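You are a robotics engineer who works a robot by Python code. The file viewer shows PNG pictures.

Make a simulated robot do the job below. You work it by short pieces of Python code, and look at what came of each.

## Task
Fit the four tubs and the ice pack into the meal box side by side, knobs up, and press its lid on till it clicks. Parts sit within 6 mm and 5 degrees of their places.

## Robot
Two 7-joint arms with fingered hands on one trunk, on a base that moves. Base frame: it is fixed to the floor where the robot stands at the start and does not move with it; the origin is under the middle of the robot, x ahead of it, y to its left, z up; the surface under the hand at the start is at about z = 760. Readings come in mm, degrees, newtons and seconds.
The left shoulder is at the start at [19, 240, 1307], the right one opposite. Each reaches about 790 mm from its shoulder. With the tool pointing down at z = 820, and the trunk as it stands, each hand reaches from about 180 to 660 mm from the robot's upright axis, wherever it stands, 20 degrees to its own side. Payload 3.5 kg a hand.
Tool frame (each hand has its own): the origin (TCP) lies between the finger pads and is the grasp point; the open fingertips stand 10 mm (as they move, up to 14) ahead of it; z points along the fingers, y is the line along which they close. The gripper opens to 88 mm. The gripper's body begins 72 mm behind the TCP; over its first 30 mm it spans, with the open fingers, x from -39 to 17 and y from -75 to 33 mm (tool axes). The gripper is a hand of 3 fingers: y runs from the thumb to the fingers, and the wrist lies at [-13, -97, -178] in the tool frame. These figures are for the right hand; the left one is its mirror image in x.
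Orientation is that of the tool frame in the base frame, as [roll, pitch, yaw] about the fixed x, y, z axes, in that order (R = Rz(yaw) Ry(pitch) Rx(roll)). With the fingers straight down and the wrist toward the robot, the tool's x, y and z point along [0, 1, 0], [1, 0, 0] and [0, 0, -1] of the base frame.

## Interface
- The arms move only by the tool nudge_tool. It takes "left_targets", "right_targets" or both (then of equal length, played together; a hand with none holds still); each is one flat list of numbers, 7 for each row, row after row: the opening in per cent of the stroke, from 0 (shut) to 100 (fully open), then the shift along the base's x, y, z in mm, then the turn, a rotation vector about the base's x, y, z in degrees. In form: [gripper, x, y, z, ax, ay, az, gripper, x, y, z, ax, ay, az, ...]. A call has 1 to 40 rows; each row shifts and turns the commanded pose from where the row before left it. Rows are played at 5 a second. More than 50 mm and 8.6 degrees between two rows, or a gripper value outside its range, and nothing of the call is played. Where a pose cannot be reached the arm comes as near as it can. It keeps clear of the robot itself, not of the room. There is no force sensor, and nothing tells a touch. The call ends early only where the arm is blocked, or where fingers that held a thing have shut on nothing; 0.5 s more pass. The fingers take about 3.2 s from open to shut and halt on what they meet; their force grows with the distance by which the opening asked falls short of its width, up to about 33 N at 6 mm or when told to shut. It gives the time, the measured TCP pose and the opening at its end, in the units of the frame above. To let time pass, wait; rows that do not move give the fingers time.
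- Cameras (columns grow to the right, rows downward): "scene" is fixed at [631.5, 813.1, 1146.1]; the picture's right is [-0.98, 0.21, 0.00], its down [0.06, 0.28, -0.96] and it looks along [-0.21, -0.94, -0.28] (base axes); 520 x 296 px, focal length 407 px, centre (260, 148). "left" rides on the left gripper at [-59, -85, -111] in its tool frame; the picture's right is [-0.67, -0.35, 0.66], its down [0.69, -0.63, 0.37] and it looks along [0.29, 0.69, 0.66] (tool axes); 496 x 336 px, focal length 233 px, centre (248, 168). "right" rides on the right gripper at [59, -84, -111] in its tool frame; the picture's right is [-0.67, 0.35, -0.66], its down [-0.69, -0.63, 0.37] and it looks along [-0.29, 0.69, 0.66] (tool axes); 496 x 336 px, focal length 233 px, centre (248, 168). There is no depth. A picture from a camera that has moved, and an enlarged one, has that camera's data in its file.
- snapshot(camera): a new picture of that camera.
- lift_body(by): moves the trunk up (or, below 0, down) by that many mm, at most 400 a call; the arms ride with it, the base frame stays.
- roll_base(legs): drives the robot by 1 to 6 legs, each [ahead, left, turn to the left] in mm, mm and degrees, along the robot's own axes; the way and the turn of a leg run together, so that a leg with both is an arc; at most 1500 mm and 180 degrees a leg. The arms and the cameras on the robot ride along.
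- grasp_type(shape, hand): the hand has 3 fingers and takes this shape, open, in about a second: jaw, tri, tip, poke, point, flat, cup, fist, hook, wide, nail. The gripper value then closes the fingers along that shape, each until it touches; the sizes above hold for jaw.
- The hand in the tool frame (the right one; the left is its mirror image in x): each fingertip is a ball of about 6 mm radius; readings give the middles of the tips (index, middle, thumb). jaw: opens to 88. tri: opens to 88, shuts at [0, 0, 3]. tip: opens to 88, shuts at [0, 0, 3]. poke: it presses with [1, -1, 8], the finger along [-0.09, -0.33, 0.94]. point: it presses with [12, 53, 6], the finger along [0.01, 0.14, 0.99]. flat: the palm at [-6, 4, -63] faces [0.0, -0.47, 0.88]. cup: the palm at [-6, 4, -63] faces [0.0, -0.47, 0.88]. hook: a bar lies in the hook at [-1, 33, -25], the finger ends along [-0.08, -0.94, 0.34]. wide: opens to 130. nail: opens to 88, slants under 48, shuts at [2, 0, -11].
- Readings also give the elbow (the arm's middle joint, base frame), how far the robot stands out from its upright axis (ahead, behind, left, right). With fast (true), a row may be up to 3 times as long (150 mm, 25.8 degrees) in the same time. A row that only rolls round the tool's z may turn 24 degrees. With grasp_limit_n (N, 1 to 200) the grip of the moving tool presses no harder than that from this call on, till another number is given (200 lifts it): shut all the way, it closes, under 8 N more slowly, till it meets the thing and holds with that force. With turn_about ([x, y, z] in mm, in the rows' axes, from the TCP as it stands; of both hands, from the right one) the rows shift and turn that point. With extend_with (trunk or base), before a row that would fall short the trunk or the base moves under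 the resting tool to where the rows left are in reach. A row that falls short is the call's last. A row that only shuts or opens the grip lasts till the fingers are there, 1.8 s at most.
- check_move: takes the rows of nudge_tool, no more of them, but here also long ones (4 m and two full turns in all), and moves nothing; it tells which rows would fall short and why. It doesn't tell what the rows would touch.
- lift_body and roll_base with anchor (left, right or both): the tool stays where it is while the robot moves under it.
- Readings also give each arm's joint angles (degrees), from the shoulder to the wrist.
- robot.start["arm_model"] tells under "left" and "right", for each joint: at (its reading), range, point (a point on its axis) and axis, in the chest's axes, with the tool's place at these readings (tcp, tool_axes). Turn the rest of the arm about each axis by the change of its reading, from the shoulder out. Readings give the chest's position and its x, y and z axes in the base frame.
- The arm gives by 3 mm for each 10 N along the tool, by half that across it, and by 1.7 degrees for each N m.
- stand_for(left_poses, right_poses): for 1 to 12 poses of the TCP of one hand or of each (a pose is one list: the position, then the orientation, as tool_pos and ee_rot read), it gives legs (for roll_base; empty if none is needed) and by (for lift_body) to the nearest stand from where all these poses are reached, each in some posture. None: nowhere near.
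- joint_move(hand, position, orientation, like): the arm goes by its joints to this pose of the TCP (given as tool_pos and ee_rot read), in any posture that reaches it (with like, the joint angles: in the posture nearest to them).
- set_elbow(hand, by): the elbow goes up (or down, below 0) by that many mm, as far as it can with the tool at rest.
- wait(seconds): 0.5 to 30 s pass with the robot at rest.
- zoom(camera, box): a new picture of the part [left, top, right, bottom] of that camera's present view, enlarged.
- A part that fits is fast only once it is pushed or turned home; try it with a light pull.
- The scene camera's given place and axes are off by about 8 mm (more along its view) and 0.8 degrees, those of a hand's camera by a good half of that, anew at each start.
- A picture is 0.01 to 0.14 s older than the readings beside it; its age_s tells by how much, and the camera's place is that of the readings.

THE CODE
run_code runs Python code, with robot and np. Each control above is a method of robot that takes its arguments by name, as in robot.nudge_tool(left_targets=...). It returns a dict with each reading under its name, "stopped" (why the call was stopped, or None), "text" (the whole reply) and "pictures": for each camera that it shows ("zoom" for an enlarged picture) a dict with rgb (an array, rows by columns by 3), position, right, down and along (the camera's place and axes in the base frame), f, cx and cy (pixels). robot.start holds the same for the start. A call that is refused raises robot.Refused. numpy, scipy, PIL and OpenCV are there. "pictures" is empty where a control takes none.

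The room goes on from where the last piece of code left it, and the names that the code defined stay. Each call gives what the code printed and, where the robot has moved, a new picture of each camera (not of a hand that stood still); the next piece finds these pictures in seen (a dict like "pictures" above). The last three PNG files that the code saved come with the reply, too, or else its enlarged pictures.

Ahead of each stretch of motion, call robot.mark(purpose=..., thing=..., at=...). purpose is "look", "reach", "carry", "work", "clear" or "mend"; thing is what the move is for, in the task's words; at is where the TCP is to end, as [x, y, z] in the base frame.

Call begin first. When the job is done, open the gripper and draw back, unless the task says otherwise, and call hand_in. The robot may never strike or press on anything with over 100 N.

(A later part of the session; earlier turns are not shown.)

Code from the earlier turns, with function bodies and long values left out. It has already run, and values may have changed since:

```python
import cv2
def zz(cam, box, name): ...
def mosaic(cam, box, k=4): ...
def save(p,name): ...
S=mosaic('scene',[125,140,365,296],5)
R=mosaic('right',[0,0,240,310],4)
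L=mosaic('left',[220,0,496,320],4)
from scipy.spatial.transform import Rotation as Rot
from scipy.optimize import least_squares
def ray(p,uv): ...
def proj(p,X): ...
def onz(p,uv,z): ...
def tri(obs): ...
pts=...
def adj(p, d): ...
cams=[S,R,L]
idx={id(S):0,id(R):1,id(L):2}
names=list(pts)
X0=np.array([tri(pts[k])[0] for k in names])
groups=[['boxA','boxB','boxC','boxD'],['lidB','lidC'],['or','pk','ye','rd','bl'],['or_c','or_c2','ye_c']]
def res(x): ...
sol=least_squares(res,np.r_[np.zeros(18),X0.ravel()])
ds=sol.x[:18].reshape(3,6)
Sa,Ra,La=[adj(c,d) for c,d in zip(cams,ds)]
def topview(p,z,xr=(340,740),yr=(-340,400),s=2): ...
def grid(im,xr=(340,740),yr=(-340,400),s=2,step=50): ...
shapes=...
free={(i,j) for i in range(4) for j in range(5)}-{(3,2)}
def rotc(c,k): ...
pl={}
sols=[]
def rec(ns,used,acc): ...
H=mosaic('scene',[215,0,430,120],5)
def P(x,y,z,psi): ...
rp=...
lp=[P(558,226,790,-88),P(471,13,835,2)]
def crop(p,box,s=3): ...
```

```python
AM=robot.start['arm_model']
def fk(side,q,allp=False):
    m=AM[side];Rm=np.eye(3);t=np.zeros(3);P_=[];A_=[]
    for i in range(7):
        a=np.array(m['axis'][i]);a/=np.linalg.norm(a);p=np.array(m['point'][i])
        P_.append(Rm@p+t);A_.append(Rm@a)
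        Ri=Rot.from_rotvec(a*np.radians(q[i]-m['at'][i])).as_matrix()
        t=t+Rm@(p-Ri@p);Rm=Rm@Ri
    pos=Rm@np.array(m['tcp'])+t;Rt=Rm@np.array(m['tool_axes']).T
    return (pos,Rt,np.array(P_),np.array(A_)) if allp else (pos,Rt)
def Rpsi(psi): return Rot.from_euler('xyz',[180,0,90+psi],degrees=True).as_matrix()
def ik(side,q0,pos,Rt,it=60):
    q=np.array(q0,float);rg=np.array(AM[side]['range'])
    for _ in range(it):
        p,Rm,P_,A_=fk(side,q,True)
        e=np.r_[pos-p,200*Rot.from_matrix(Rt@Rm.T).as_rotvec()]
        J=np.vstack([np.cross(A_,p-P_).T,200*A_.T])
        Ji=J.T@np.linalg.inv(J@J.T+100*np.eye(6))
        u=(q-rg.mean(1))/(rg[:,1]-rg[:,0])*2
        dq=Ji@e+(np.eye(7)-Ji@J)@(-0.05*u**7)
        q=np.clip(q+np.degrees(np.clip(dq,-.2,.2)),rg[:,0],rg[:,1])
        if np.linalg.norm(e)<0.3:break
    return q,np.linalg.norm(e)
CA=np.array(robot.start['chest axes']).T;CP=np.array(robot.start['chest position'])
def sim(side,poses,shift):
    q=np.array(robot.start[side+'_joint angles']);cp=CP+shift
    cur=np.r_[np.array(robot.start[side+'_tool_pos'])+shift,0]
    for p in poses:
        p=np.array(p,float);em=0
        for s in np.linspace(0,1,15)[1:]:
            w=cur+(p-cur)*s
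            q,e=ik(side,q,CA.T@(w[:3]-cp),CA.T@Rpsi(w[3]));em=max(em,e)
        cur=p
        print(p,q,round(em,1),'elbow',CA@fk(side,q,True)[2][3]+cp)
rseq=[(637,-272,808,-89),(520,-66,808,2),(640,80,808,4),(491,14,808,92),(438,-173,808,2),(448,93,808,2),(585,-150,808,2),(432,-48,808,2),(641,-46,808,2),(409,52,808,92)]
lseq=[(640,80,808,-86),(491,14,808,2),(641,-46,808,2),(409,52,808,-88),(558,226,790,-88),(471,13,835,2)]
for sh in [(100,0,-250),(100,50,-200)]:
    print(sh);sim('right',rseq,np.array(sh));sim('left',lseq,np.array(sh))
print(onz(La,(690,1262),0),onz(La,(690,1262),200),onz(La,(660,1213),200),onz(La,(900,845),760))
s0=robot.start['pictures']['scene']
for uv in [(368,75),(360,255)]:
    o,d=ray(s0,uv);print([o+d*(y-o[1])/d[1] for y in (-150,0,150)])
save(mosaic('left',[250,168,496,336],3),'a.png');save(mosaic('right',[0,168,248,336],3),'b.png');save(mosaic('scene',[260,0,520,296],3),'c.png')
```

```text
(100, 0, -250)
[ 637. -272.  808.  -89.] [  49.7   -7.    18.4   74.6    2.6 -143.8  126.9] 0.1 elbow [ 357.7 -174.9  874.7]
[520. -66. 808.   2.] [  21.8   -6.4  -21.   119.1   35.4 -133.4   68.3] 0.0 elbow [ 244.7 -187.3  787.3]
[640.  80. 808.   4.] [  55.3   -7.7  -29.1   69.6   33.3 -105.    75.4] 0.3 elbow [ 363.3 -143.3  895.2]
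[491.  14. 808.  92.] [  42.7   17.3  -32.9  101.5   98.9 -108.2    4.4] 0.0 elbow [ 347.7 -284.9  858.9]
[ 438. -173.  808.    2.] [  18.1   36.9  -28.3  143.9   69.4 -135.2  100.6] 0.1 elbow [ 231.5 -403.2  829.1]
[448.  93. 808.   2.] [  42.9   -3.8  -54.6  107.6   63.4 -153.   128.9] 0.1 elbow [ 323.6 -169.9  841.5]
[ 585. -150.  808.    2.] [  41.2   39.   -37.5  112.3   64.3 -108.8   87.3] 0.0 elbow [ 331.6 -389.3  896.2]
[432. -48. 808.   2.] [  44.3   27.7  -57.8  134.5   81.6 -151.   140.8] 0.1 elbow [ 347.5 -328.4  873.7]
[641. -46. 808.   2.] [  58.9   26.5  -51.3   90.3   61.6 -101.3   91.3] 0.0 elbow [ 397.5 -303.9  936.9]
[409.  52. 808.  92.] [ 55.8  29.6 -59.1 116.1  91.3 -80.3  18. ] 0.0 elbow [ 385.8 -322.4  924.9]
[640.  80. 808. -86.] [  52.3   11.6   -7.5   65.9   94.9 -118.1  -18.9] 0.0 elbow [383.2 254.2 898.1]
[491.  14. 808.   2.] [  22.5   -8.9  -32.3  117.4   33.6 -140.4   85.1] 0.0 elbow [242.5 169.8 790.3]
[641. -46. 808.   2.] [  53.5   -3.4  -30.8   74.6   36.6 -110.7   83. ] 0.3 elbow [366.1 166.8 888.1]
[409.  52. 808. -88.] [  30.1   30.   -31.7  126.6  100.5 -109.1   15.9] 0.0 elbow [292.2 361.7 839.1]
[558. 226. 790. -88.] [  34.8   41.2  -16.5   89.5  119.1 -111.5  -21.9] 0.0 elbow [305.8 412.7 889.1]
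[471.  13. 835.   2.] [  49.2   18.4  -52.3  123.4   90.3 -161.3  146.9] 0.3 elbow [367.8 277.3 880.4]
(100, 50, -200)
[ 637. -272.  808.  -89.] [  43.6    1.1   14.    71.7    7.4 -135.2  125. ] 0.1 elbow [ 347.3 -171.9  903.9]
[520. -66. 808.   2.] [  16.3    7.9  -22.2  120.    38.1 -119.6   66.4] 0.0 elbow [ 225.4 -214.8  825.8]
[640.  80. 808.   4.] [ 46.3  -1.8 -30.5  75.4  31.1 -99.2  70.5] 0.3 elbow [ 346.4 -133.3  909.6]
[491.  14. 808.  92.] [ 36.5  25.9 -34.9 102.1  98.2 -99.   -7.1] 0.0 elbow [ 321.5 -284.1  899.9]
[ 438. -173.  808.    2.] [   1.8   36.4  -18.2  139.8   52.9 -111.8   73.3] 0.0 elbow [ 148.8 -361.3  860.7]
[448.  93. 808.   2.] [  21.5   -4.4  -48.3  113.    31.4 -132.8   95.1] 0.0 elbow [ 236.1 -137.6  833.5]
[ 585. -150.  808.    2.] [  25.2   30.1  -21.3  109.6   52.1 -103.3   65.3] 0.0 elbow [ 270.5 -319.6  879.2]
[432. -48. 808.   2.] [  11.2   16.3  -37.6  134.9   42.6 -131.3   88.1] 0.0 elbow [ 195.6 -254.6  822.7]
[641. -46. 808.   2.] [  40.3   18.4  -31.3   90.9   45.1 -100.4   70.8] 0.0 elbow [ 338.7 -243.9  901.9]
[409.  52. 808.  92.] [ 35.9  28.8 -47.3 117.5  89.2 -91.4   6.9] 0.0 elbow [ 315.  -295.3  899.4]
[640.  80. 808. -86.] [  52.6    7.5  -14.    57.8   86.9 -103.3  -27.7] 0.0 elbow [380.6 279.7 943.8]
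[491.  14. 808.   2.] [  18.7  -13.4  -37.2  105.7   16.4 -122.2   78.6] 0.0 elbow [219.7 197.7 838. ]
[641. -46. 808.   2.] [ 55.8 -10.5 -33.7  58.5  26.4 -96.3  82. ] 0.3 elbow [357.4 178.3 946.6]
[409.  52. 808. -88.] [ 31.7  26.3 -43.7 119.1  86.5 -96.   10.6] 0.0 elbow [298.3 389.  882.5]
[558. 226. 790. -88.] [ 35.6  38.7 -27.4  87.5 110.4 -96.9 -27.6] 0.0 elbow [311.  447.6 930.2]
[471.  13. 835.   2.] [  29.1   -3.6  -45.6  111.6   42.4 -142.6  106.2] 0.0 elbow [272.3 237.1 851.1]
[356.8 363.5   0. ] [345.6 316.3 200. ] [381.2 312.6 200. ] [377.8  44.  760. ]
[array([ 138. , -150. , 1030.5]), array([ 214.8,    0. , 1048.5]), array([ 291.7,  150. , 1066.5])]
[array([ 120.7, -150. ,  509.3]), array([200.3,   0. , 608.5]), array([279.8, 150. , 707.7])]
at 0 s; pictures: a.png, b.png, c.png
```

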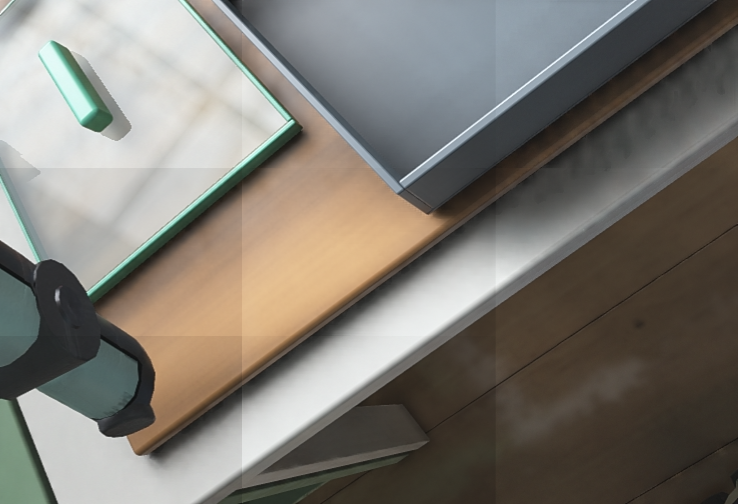

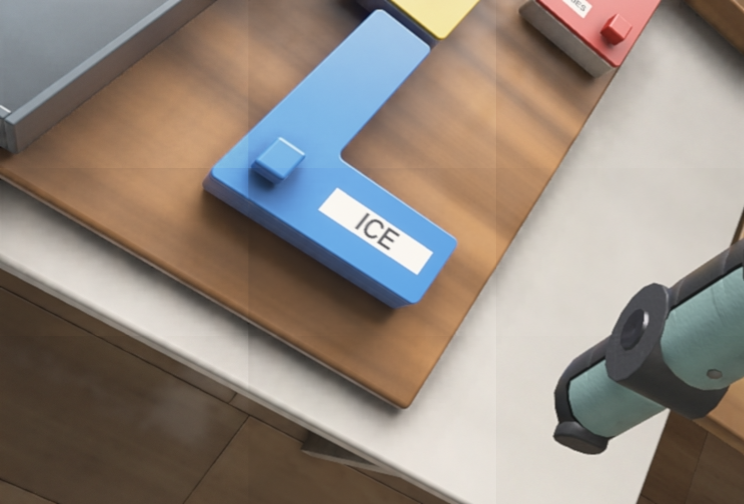

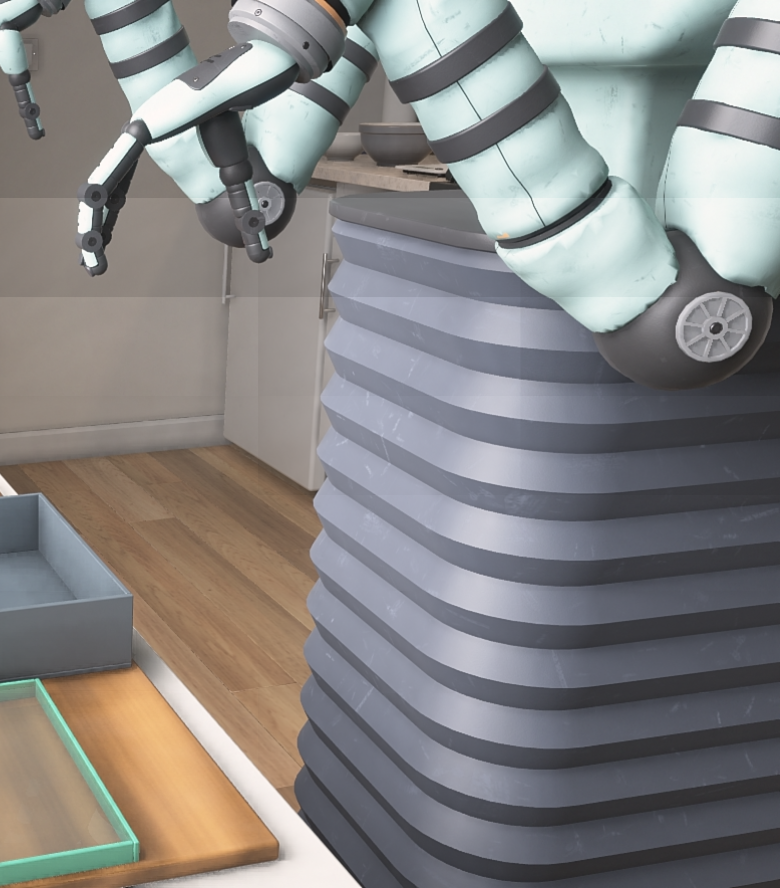

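```python
import time
print(onz(robot.start['pictures']['right'],(101,317),0))
src='''
from scipy.ndimage import map_coordinates
POLY={'or':[(-1.5,-.5),(.5,-.5),(.5,-1.5),(1.5,-1.5),(1.5,.5),(-1.5,.5)],
'pk':[(-1.5,-.5),(1.5,-.5),(1.5,.5),(-1.5,.5)],'ye':[(-1,-1),(1,-1),(1,1),(-1,1)],
'rd':[(-.5,-.5),(1.5,-.5),(1.5,.5),(.5,.5),(.5,1.5),(-.5,1.5)],
'bl':[(-.5,-2.5),(.5,-2.5),(.5,-.5),(2.5,-.5),(2.5,.5),(-.5,.5)]}
def rect(a,b,x=0,y=0): return np.array([(x-a/2,y-b/2),(x+a/2,y-b/2),(x+a/2,y+b/2),(x-a/2,y+b/2)])
def dn(V):
    d=np.roll(V,-1,0)-V;d=d/np.linalg.norm(d,axis=1)[:,None];return d,np.c_[d[:,1],-d[:,0]]
def ppoly(n,G):
    V=np.array(POLY[n])*G['c'];d,N=dn(V);return V-(N+np.roll(N,1,0))*G['g']/2
Z=np.array([0,0,1.])
def hedge(V,z,r,up,cam,rv,want):
    # horizontal edges; up=+1 top, -1 bottom; want: +1 if face is seen, -1 if not, 0 always
    d,N=dn(V);n=len(V);d=np.c_[d,np.zeros(n)];N=np.c_[N,np.zeros(n)]
    A=np.c_[V,np.full(n,z)];B=np.roll(A,-1,0)
    w=cam-A;a=(w*N).sum(1);b=w[:,2];l=np.hypot(a,b)
    m=(N*b[:,None]-Z*a[:,None])/l[:,None]
    off=-r*N-r*up*Z+r*m
    act=np.ones(n,bool) if want==0 else (a/l*want>(0.12 if want>0 else 0.0))
    return A+off+d*(rv+1),B+off-d*(rv+1),act
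def vedge(V,z0,z1,r,cam):
    d,N=dn(V);Np=np.roll(N,1,0);dp=np.roll(d,1,0);n=len(V)
    C=V-r*(N+Np);w=cam[:2]-C;w=w/np.linalg.norm(w,axis=1)[:,None];m=np.c_[w[:,1],-w[:,0]]
    m*=np.sign((m*(N+Np)).sum(1))[:,None]
    act=((w*N).sum(1)*(w*Np).sum(1)<0)&(dp[:,0]*d[:,1]-dp[:,1]*d[:,0]>0)
    Q=C+r*m
    return np.c_[Q,np.full(n,z0)],np.c_[Q,np.full(n,z1)],act
def ledges(kind,G,cam):
    if kind in POLY:
        V=ppoly(kind,G);K=rect(G['kw'],G['kw']);h=G['h']
        E=[hedge(V,h,G['rt'],1,cam,4,-1),hedge(V,0,G['rb'],-1,cam,4,1),hedge(V,h-G['lt'],0,1,cam,4,1),vedge(V,3,h-2,G['rv'],cam),
           hedge(K,h+G['kh'],G['kr'],1,cam,2,-1),vedge(K,h+3,h+G['kh']-3,G['kr'],cam)]
        if kind=='bl': E[2][2][:]=False
    elif kind=='box':
        O=rect(G['bx'],G['by']);I=rect(G['bx']-2*G['bt'],G['by']-2*G['bt'])[::-1];Cu=rect(G['cw'],G['cw'],G['cx'],0)
        E=[hedge(O,G['bh'],.8,1,cam,4,-1),hedge(I,G['bh'],.8,1,cam,3,-1),vedge(O,5,G['bh']-3,.8,cam),
           hedge(rect(G['bx']-.5,G['by']-.5),G['bh']-.25,0,1,cam,4,1),hedge(rect(G['bx']-2*G['bt']+.5,G['by']-2*G['bt']+.5)[::-1],G['bh']-.25,0,1,cam,3,1),
           hedge(Cu,G['ch'],.8,1,cam,4,-1),vedge(Cu,8,G['ch']-2,3,cam),hedge(O,0,.8,-1,cam,4,1)]
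    else:
        O=rect(G['lx'],G['ly']);Hd=rect(G['hx'],G['hy'])
        E=[hedge(O,G['lh'],.7,1,cam,4,-1),hedge(O,0,.7,-1,cam,4,1),vedge(O,2,G['lh']-2,.7,cam),
           hedge(Hd,G['hh'],G['hr'],1,cam,3,-1),vedge(Hd,G['lh']+3,G['hh']-4,G['hr'],cam)]
    return [np.concatenate([e[i] for e in E]) for i in range(3)]
def lboxes(kind,G):
    if kind in POLY:
        c=G['c'];w=(c-G['g'])/2;cs=shapes[kind];o=[]
        for a in cs:
            for b in cs:
                if (a<b and abs(a[0]-b[0])+abs(a[1]-b[1])==1): o.append(([a[0]*c-w,a[1]*c-w,0],[b[0]*c+w,b[1]*c+w,G['h']]))
        k=G['kw']/2
        return o+[([-k,-k,G['h']-3],[k,k,G['h']+G['kh']])]
    if kind=='box':
        a,b,t,h=G['bx']/2,G['by']/2,G['bt'],G['bh'];w=G['cw']/2
        return [([-a,-b,0],[-a+t,b,h]),([a-t,-b,0],[a,b,h]),([-a,-b,0],[a,-b+t,h]),([-a,b-t,0],[a,b,h]),([G['cx']-w,-w,0],[G['cx']+w,w,G['ch']])]
    return [([-G['lx']/2,-G['ly']/2,0],[G['lx']/2,G['ly']/2,G['lh']]),([-G['hx']/2,-G['hy']/2,0],[G['hx']/2,G['hy']/2,G['hh']])]
def v6(G,n): return np.array([G[n+'.%d'%i] for i in range(6)])
def set6(n,v,sd,mean=None):
    for i in range(6): G[n+'.%d'%i]=float(v[i]);PR[n+'.%d'%i]=(float(v[i] if mean is None else mean[i]),sd[i])
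def opose(G,o):
    v=v6(G,o);return v[:3]+[0,0,G['zb']],Rot.from_euler('xyz',v[3:],degrees=True).as_matrix()
def kind_(o): return o.split('_')[0]
def vcam(G,v):
    p=adj(v['p'],v6(G,'cam'+v['cam'])+v6(G,'v'+v['name']))
    if v.get('stand'):
        s=v6(G,v['stand']);Rs=Rot.from_rotvec(np.radians(s[3:])).as_matrix();c0=np.array([0,0,1000.])
        p['position']=Rs@(p['position']-c0)+c0+s[:3]
        for k in('right','down','along'):p[k]=Rs@p[k]
    return p
def wedges(G,o,p):
    t,Rm=opose(G,o);A,B,act=ledges(kind_(o),G,Rm.T@(p['position']-t));return A@Rm.T+t,B@Rm.T+t,act
def hidden(X,p,v,own):
    h=np.zeros(len(X),bool)
    for o in v['objs']+v.get('occ',[]):
        t,Rm=opose(G,o);x=(X-t)@Rm;d=(p['position']-t)@Rm-x;d[abs(d)<1e-9]=1e-9
        e=-1.1 if o==own else 0.8
        for lo,hi in lboxes(kind_(o),G):
            t1=(np.array(lo)-e-x)/d;t2=(np.array(hi)+e-x)/d
            tn=np.minimum(t1,t2).max(1);tf=np.maximum(t1,t2).min(1)
            h|=(tf>np.maximum(tn,0))&(tn<1)
    return h
def addview(name,cam,p,objs,stand=None,mask=None,occ=[]):
    im=cv2.GaussianBlur(cv2.cvtColor(p['rgb'].astype(np.float32)/255,cv2.COLOR_RGB2LAB),(0,0),1.0)
    m=np.zeros(im.shape[:2],np.uint8)
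    for poly in (mask or []): cv2.fillPoly(m,[np.array(poly,np.int32)],1)
    VW[name]=dict(name=name,cam=cam,p=p,objs=list(objs),im=im,stand=stand,mask=m,occ=list(occ),m={})
    set6('v'+name,np.zeros(6),[0]*6 if cam=='scene' else [.3,.3,.3,.06,.06,.06])
def match(v,rad):
    p=vcam(G,v);v['m']={};Hh,Ww=v['mask'].shape
    for o in v['objs']:
        A,B,act=wedges(G,o,p);I=[];U=[];Wt=[]
        for i in np.where(act)[0]:
            n=max(2,int(np.linalg.norm(B[i]-A[i])/4));ts=(np.arange(n)+.5)/n
            X=A[i]+ts[:,None]*(B[i]-A[i]);ok=((X-p['position'])@p['along']>30)
            uv=proj(p,X);ok&=(uv[:,0]>rad+6)&(uv[:,0]<Ww-rad-6)&(uv[:,1]>rad+6)&(uv[:,1]<Hh-rad-6)
            if not ok.any():continue
            ok&=~hidden(X,p,v,o)
            ok[ok]&=v['mask'][uv[ok,1].astype(int),uv[ok,0].astype(int)]==0
            if ok.sum()<2:continue
            X=X[ok];uv=uv[ok];d=proj(p,X[0]+(B[i]-A[i])*.01)-uv[0];d/=np.linalg.norm(d);nn=np.array([d[1],-d[0]])
            s=np.arange(-rad-1,rad+1.01,.5);k=np.arange(-3,3.1,1.5)
            Q=uv[:,None,None,:]+s[None,:,None,None]*nn+k[None,None,:,None]*d-0.5
            pr=np.stack([map_coordinates(v['im'][...,c],[Q[...,1],Q[...,0]],order=1).mean(2) for c in range(3)],-1)
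            g=np.linalg.norm(pr[:,2:]-pr[:,:-2],axis=2);ss=s[1:-1]
            cnt=0
            for j in range(len(X)):
                pk=np.where((g[j,1:-1]>=g[j,:-2])&(g[j,1:-1]>g[j,2:]))[0]+1
                if not len(pk):continue
                b=pk[np.argmax(g[j,pk]*np.exp(-.5*(ss[pk]/(.7*rad))**2))]
                if g[j,b]<1.2:continue
                e=ss[b]+.25*(g[j,b-1]-g[j,b+1])/(g[j,b-1]-2*g[j,b]+g[j,b+1])
                I.append(i);U.append(uv[j]+e*nn);cnt+=1
            Wt+=[min(1,np.sqrt(4/max(cnt,1)))]*cnt
        if I: v['m'][o]=(np.array(I),np.array(U),np.array(Wt))
def vres(G,v,o,p=None):
    p=p or vcam(G,v);A,B,_=wedges(G,o,p);I,U,W=v['m'][o]
    n=np.cross(A[I]-p['position'],B[I]-p['position']);a=n@p['right'];b=n@p['down'];c=n@p['along']
    return (a*(U[:,0]-p['cx'])+b*(U[:,1]-p['cy'])+c*p['f'])/np.hypot(a,b)
DEP={'part':['c','g','kw','h','rt','rb','lt','rv','kh','kr'],'box':['bx','by','bt','bh','cw','cx','ch'],'lid':['lx','ly','lh','hx','hy','hh','hr']}
def solve(vs,rads,free=None,rematch=None,its=2):
    for rad in rads:
        for n in (vs if rematch is None else rematch): match(VW[n],rad)
        for it in range(its):
            blocks=[];keys={}
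            for n in vs:
                v=VW[n];p0=vcam(G,v)
                ck=[a+'.%d'%i for a in ['cam'+v['cam'],'v'+n]+([v['stand']] if v.get('stand') else []) for i in range(6)]
                fr=lambda k: PR[k][1]>0 and (free is None or k.split('.')[0] in free)
                pc={}
                for k in filter(fr,ck): G[k]+=1e-3;pc[k]=vcam(G,v);G[k]-=1e-3
                for o in v['m']:
                    r=vres(G,v,o,p0);sc=max(1.0,rad/4) if (rematch is None or n in rematch) else 1.0
                    w=v['m'][o][2]/np.sqrt(1+(r/sc)**2)/1.5;J={}
                    for k in pc: J[k]=(vres(G,v,o,pc[k])-r)/1e-3
                    for k in filter(fr,[o+'.%d'%i for i in range(6)]+['zb']+DEP.get(kind_(o),DEP['part'])):
                        G[k]+=1e-3;J[k]=(vres(G,v,o,p0)-r)/1e-3;G[k]-=1e-3
                    for k in J: keys.setdefault(k,len(keys))
                    if J: blocks.append((r,w,J))
            Hm=np.zeros((len(keys),)*2);b=np.zeros(len(keys))
            for r,w,J in blocks:
                ix=[keys[k] for k in J];M=np.array(list(J.values())).T*w[:,None]
                Hm[np.ix_(ix,ix)]+=M.T@M;b[ix]+=M.T@(r*w)
            for k,i in keys.items(): Hm[i,i]+=1/PR[k][1]**2;b[i]+=(G[k]-PR[k][0])/PR[k][1]**2
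            dx=-np.linalg.solve(Hm,b)
            for k,i in keys.items(): G[k]+=dx[i]
    C=np.linalg.inv(Hm)
    for k,i in keys.items(): SD[k]=np.sqrt(C[i,i])
    print({n:(sum(len(m[0]) for m in VW[n]['m'].values()),round(float(np.median(abs(np.concatenate([vres(G,VW[n],o) for o in VW[n]['m']] or [[0]])))),2)) for n in vs})
def show(*ns):
    for n in ns: print(n,np.round(v6(G,n),2).tolist(),'+-',[round(float(SD.get(n+'.%d'%i,0)),2) for i in range(6)])
def dims(): print({k:round(float(G[k]),2) for k in G if '.' not in k})
def overlay(n,name,box=None,s=1):
    v=VW[n];p=vcam(G,v);im=p['rgb'];l,t=0,0
    if box: l,t,r,b=box;im=im[t:b,l:r]
    im=cv2.resize(im,None,fx=s,fy=s,interpolation=cv2.INTER_CUBIC if s>1 else cv2.INTER_AREA)
    for o in v['objs']:
        A,B,act=wedges(G,o,p)
        for i in np.where(act)[0]:
            X=np.linspace(A[i],B[i],int(np.linalg.norm(B[i]-A[i])*1.5)+2);X=X[~hidden(X,p,v,o)&((X-p['position'])@p['along']>30)]
            for u in (proj(p,X)-[l,t])*s:
                if 0<=u[0]<im.shape[1] and 0<=u[1]<im.shape[0]: im[int(u[1]),int(u[0])]=(0,255,0)
        if o in v['m']:
            for u,r in zip((v['m'][o][1]-[l,t])*s,vres(G,v,o)): cv2.circle(im,(int(u[0]),int(u[1])),1,(0,0,255) if abs(r)<1.5 else (255,0,255),-1)
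    save(im,name)
'''
exec(src)
G={};PR={};VW={};SD={}
for k,(m,s) in dict(zb=(771,3),c=(41.5,1),g=(3,1),kw=(16,1),h=(28,2),rt=(1,.3),rb=(1.2,.5),lt=(4.5,1),rv=(3.5,1),kh=(16,1),kr=(2,.5),bx=(170.5,2),by=(211,2),bt=(3,.5),bh=(53,2),cw=(38,2),cx=(62,2),ch=(31,3),lx=(176,3),ly=(217,3),lh=(11,2),hx=(16,2),hy=(66,3),hh=(29,3),hr=(3,1)).items(): G[k]=m;PR[k]=(m,s)
set6('camscene',ds[0],[5,5,8,.5,.5,.5],np.zeros(6));set6('camright',ds[1],[3,3,4,.3,.3,.3],np.zeros(6));set6('camleft',ds[2],[3,3,4,.3,.3,.3],np.zeros(6))
FL=[20,20,0,0,0,10]
for o,v in dict(or_0=(640.2,79.6,4.5),pk_0=(641,-46,1.7),ye_0=(586,-150.5,1.5),rd_0=(639,-274,1.7),bl_0=(439,-174,1.7),box_0=(471,13.5,1.7),lid_0=(558,226,91.7)).items(): set6(o,[v[0],v[1],0,0,0,v[2]],FL)
ALL=['or_0','pk_0','ye_0','rd_0','bl_0','box_0','lid_0']
addview('S0','scene',S,ALL);addview('R0','right',R,ALL);addview('L0','left',L,ALL,mask=[[(0,880),(60,960),(200,1010),(260,1080),(340,1200),(300,1280),(0,1280)]])
t0=time.time();solve(['S0','R0','L0'],[10,7,5,3]);print(time.time()-t0)
dims();show(*ALL,'camscene','camright','camleft')
overlay('S0','a.png',s=1.4);overlay('R0','b.png',s=1.3);overlay('L0','c.png',s=1.3)
```

```text
[ 391.9 -452.9    0. ]
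{'S0': (1058, 0.4), 'R0': (808, 0.33), 'L0': (778, 0.35)}
3.5519731044769287
{'zb': 771.65, 'c': 40.35, 'g': 1.83, 'kw': 15.8, 'h': 29.74, 'rt': 0.91, 'rb': 0.7, 'lt': 4.55, 'rv': 3.59, 'kh': 14.22, 'kr': 1.98, 'bx': 170.2, 'by': 210.81, 'bt': 3.5, 'bh': 54.05, 'cw': 38.8, 'cx': 61.05, 'ch': 35.77, 'lx': 178.32, 'ly': 218.76, 'lh': 10.89, 'hx': 15.87, 'hy': 69.63, 'hh': 33.47, 'hr': 3.08}
or_0 [641.48, 79.19, 0.0, 0.0, 0.0, 4.93] +- [2.42, 2.22, 0.0, 0.0, 0.0, 0.23]
pk_0 [642.46, -46.59, 0.0, 0.0, 0.0, 1.75] +- [2.47, 2.21, 0.0, 0.0, 0.0, 0.25]
ye_0 [586.36, -150.32, 0.0, 0.0, 0.0, 1.38] +- [2.46, 2.25, 0.0, 0.0, 0.0, 0.3]
rd_0 [638.74, -273.5, 0.0, 0.0, 0.0, 1.41] +- [2.69, 2.51, 0.0, 0.0, 0.0, 0.33]
bl_0 [439.44, -173.47, 0.0, 0.0, 0.0, 1.71] +- [2.34, 2.2, 0.0, 0.0, 0.0, 0.23]
box_0 [472.28, 13.96, 0.0, 0.0, 0.0, 1.65] +- [2.21, 2.07, 0.0, 0.0, 0.0, 0.18]
lid_0 [558.73, 226.16, 0.0, 0.0, 0.0, 91.51] +- [2.31, 2.31, 0.0, 0.0, 0.0, 0.23]
camscene [0.88, -6.1, 4.26, -0.46, 0.4, 0.62] +- [3.1, 2.0, 4.0, 0.04, 0.17, 0.08]
camright [2.15, 0.09, 0.52, 0.23, 0.19, 0.38] +- [2.16, 2.12, 2.28, 0.15, 0.13, 0.13]
camleft [0.85, 3.49, 5.22, -0.16, -0.08, -0.29] +- [2.02, 2.02, 2.2, 0.14, 0.13, 0.14]
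at 0 s; pictures: a.png, b.png, c.png
```

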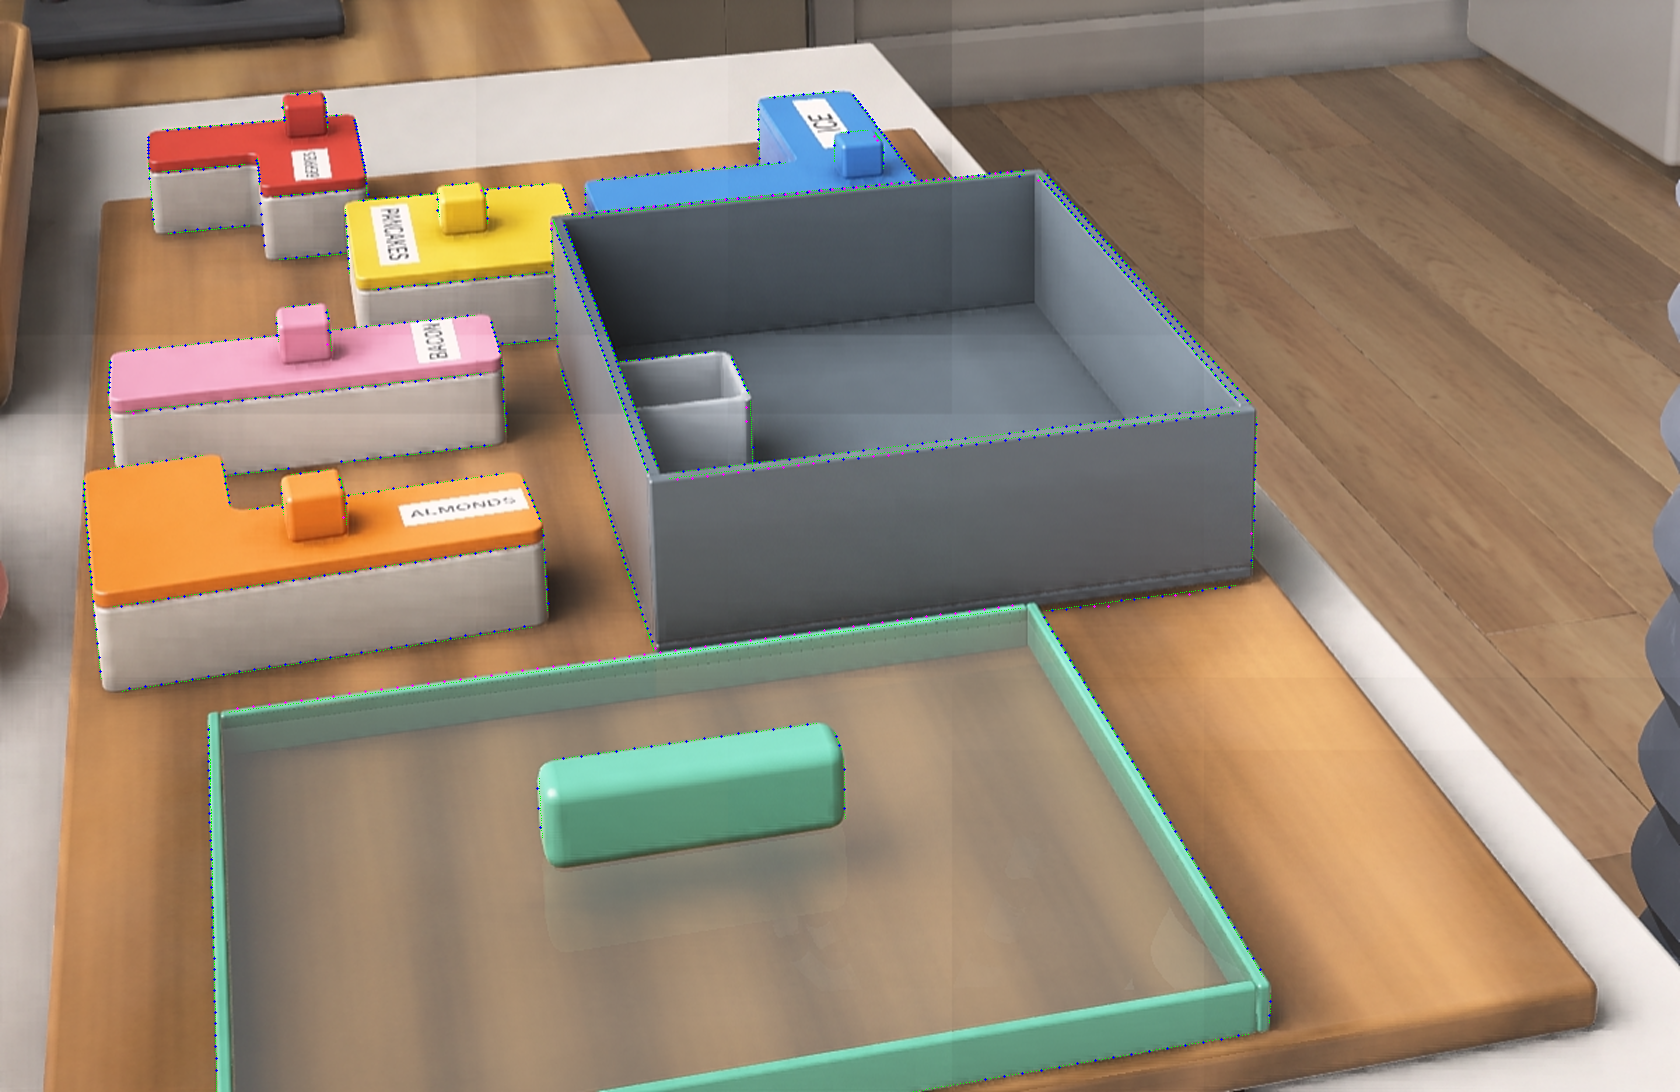

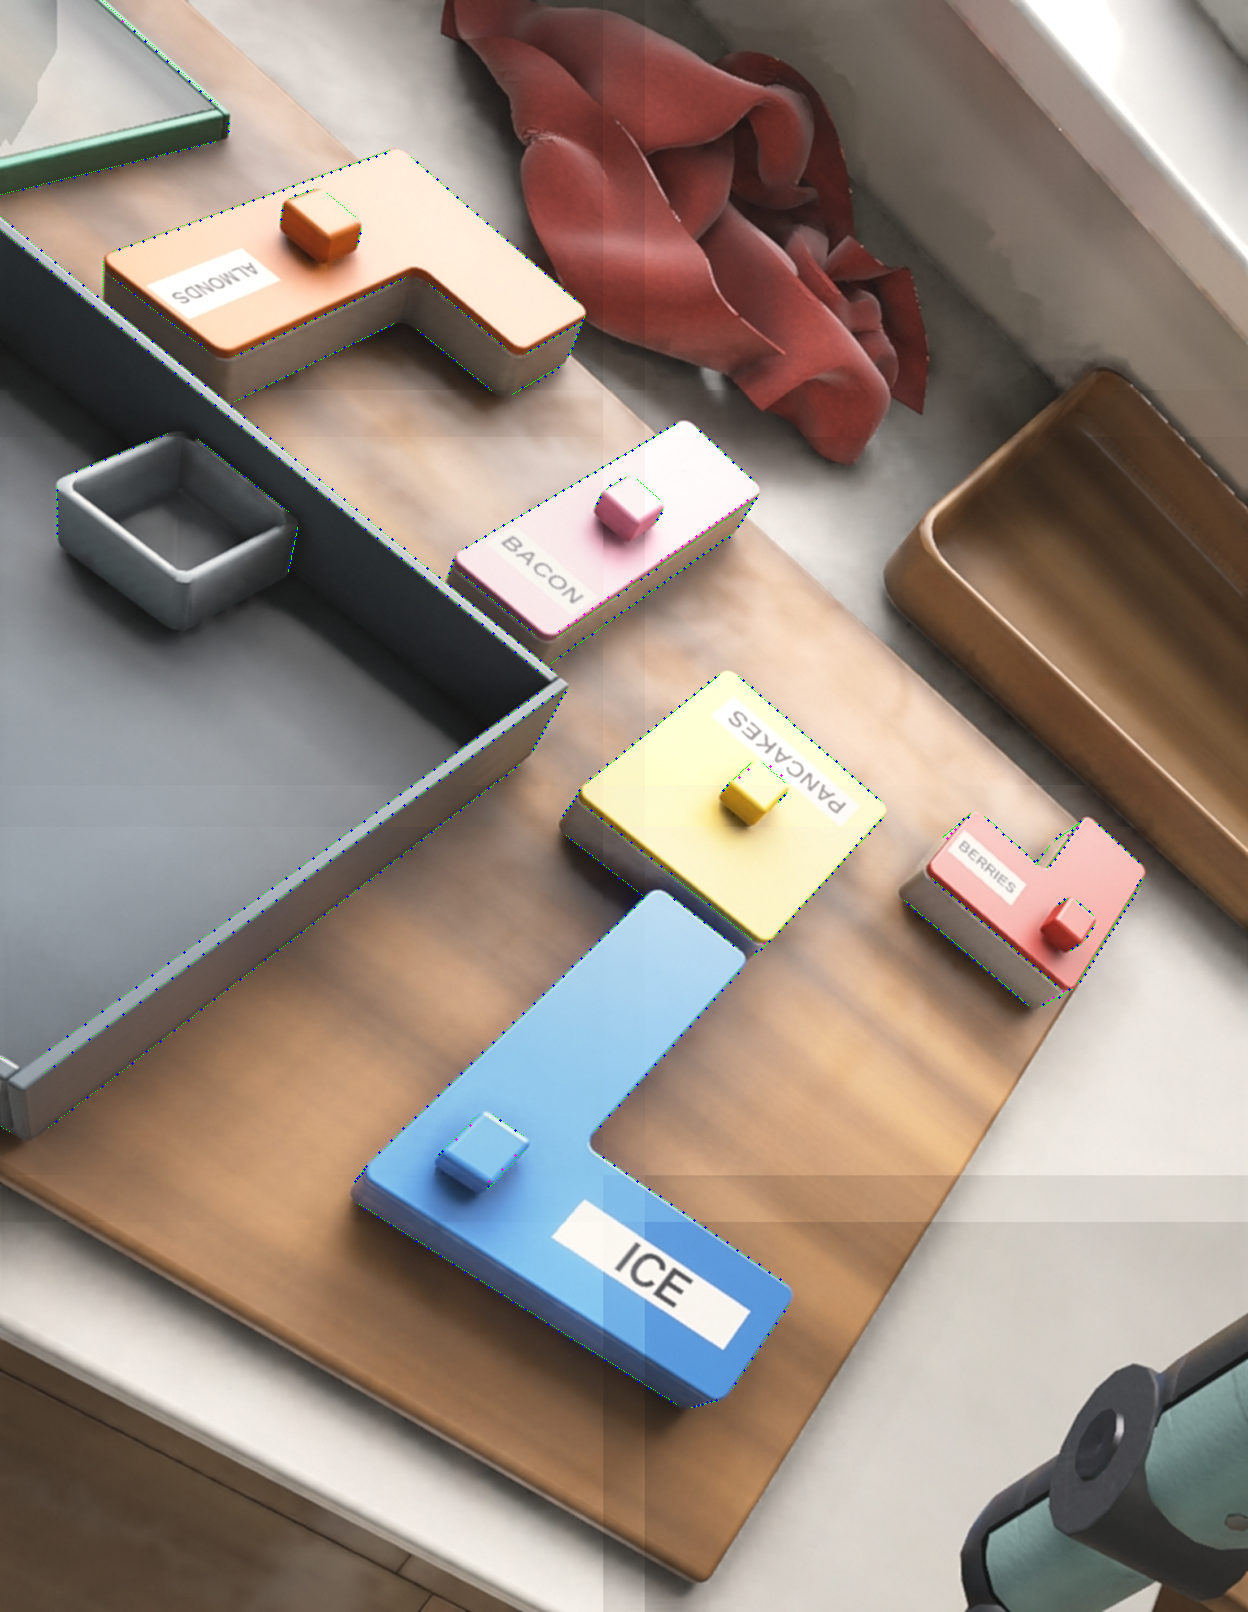

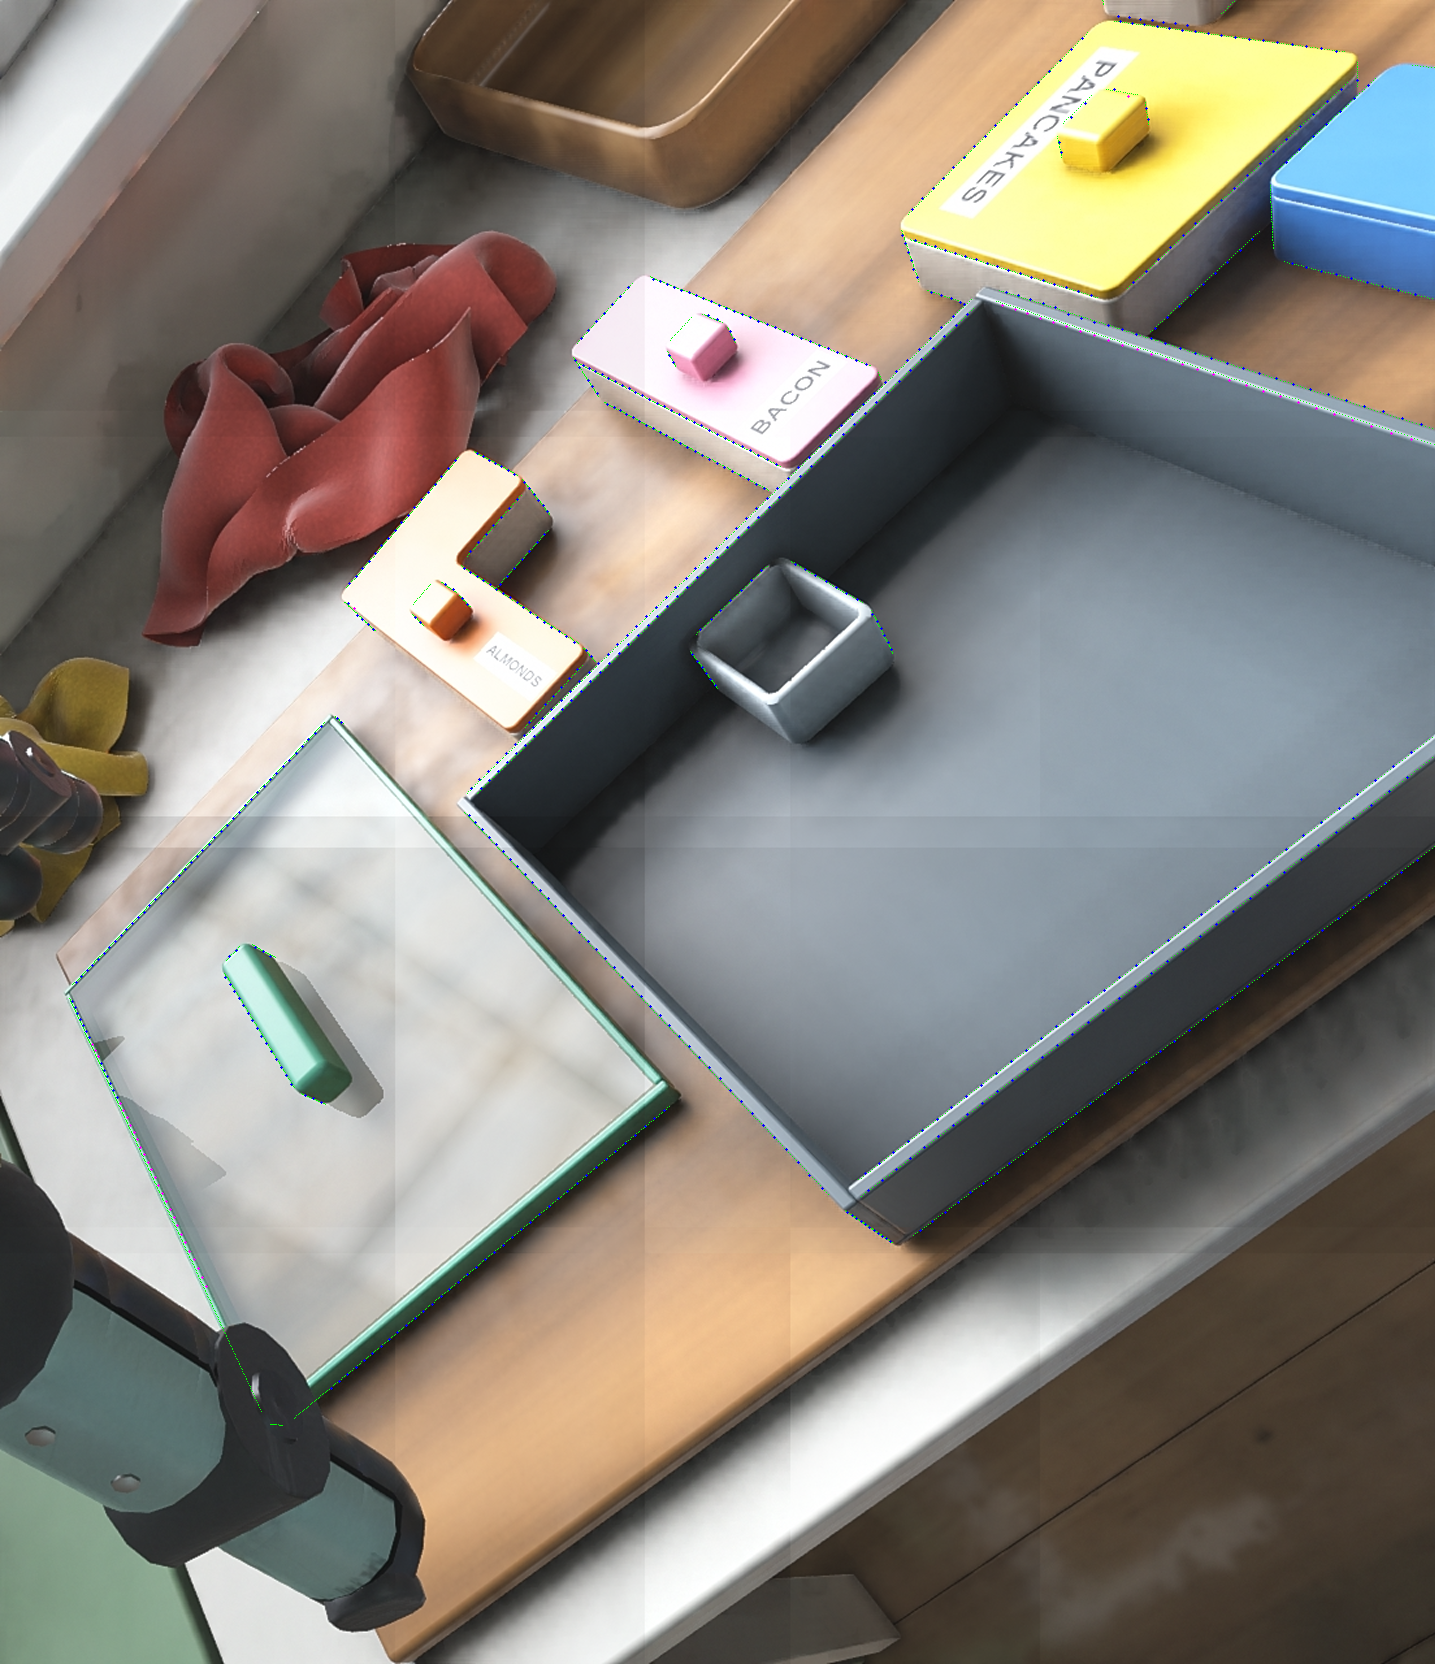

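```python
robot.mark(purpose='reach',thing='berries tub',at=[639,-273,812])
r=robot.roll_base(legs=[[100,30,0]]);print(r['text'])
FULL=[0,0,496,336]
R1=mosaic('right',FULL,3);L1=mosaic('left',FULL,3)
if not r['stopped']:
    r=robot.lift_body(by=-185);print(r['text'])
    R2=mosaic('right',FULL,3);L2=mosaic('left',FULL,3)
    save(R2,'a.png');save(L2,'b.png')
```

```text
clock: 1.8
left_tool_pos: [478.9, 178.2, 1049.7]
left_ee_rot: [-179.8, 0.1, 90.0]
left_finger_gap: 87.8
left_shape: jaw
left_fingertips: [[-5.2, 48.8, 2.3], [8.7, 50.2, 3.3], [0.4, -50.0, 1.1]]
left_joint angles: [10.8, -3.6, -13.2, 134.1, 40.8, -137.6, 61.5]
left_elbow: [194.9, 242.2, 1016.9]
right_tool_pos: [515.7, -202.6, 1100.2]
right_ee_rot: [-179.8, -0.1, 90.0]
right_finger_gap: 87.7
right_shape: jaw
right_fingertips: [[5.3, 49.4, 2.5], [-9.1, 50.2, 3.7], [0.0, -49.7, 0.8]]
right_joint angles: [23.0, 3.6, 6.8, 131.8, 70.6, -157.2, 69.6]
right_elbow: [260.9, -221.3, 1038.7]
trunk travel left (down, up): [-381.0, 74.0]
robot x, y, heading: [100.0, 32.2, 0.1]
stands out: [479.0, 243.0, 300.0, 303.0]
chest position: [80.6, 31.5, 1305.5]
chest axes: [[0.9998, 0.0, -0.0195], [-0.0001, 1.0, -0.0003], [0.0195, 0.0003, 0.9998]]
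clock: 4.9
left_tool_pos: [477.6, 177.8, 862.6]
left_ee_rot: [-179.4, 0.0, 90.0]
left_finger_gap: 87.8
left_shape: jaw
left_fingertips: [[-5.2, 48.8, 2.3], [8.7, 50.2, 3.3], [0.4, -50.0, 1.1]]
left_joint angles: [16.6, 2.6, -17.2, 144.1, 53.3, -152.2, 79.5]
left_elbow: [226.8, 269.1, 814.3]
right_tool_pos: [513.4, -205.7, 917.7]
right_ee_rot: [-180.0, 0.1, 89.9]
right_finger_gap: 87.7
right_shape: jaw
right_fingertips: [[5.3, 49.4, 2.5], [-9.1, 50.2, 3.7], [0.0, -49.7, 0.8]]
right_joint angles: [29.5, 47.1, -9.4, 143.0, 89.7, -138.3, 101.2]
right_elbow: [294.0, -412.9, 923.0]
trunk travel left (down, up): [-196.0, 259.0]
robot x, y, heading: [99.6, 32.1, 0.1]
stands out: [477.0, 243.0, 304.0, 516.0]
chest position: [125.4, 29.2, 1117.1]
chest axes: [[0.9839, 0.0001, -0.1785], [0.0, 1.0, 0.0004], [0.1785, -0.0004, 0.9839]]
at 5 s; pictures: scene, right, left, a.png, b.png
```

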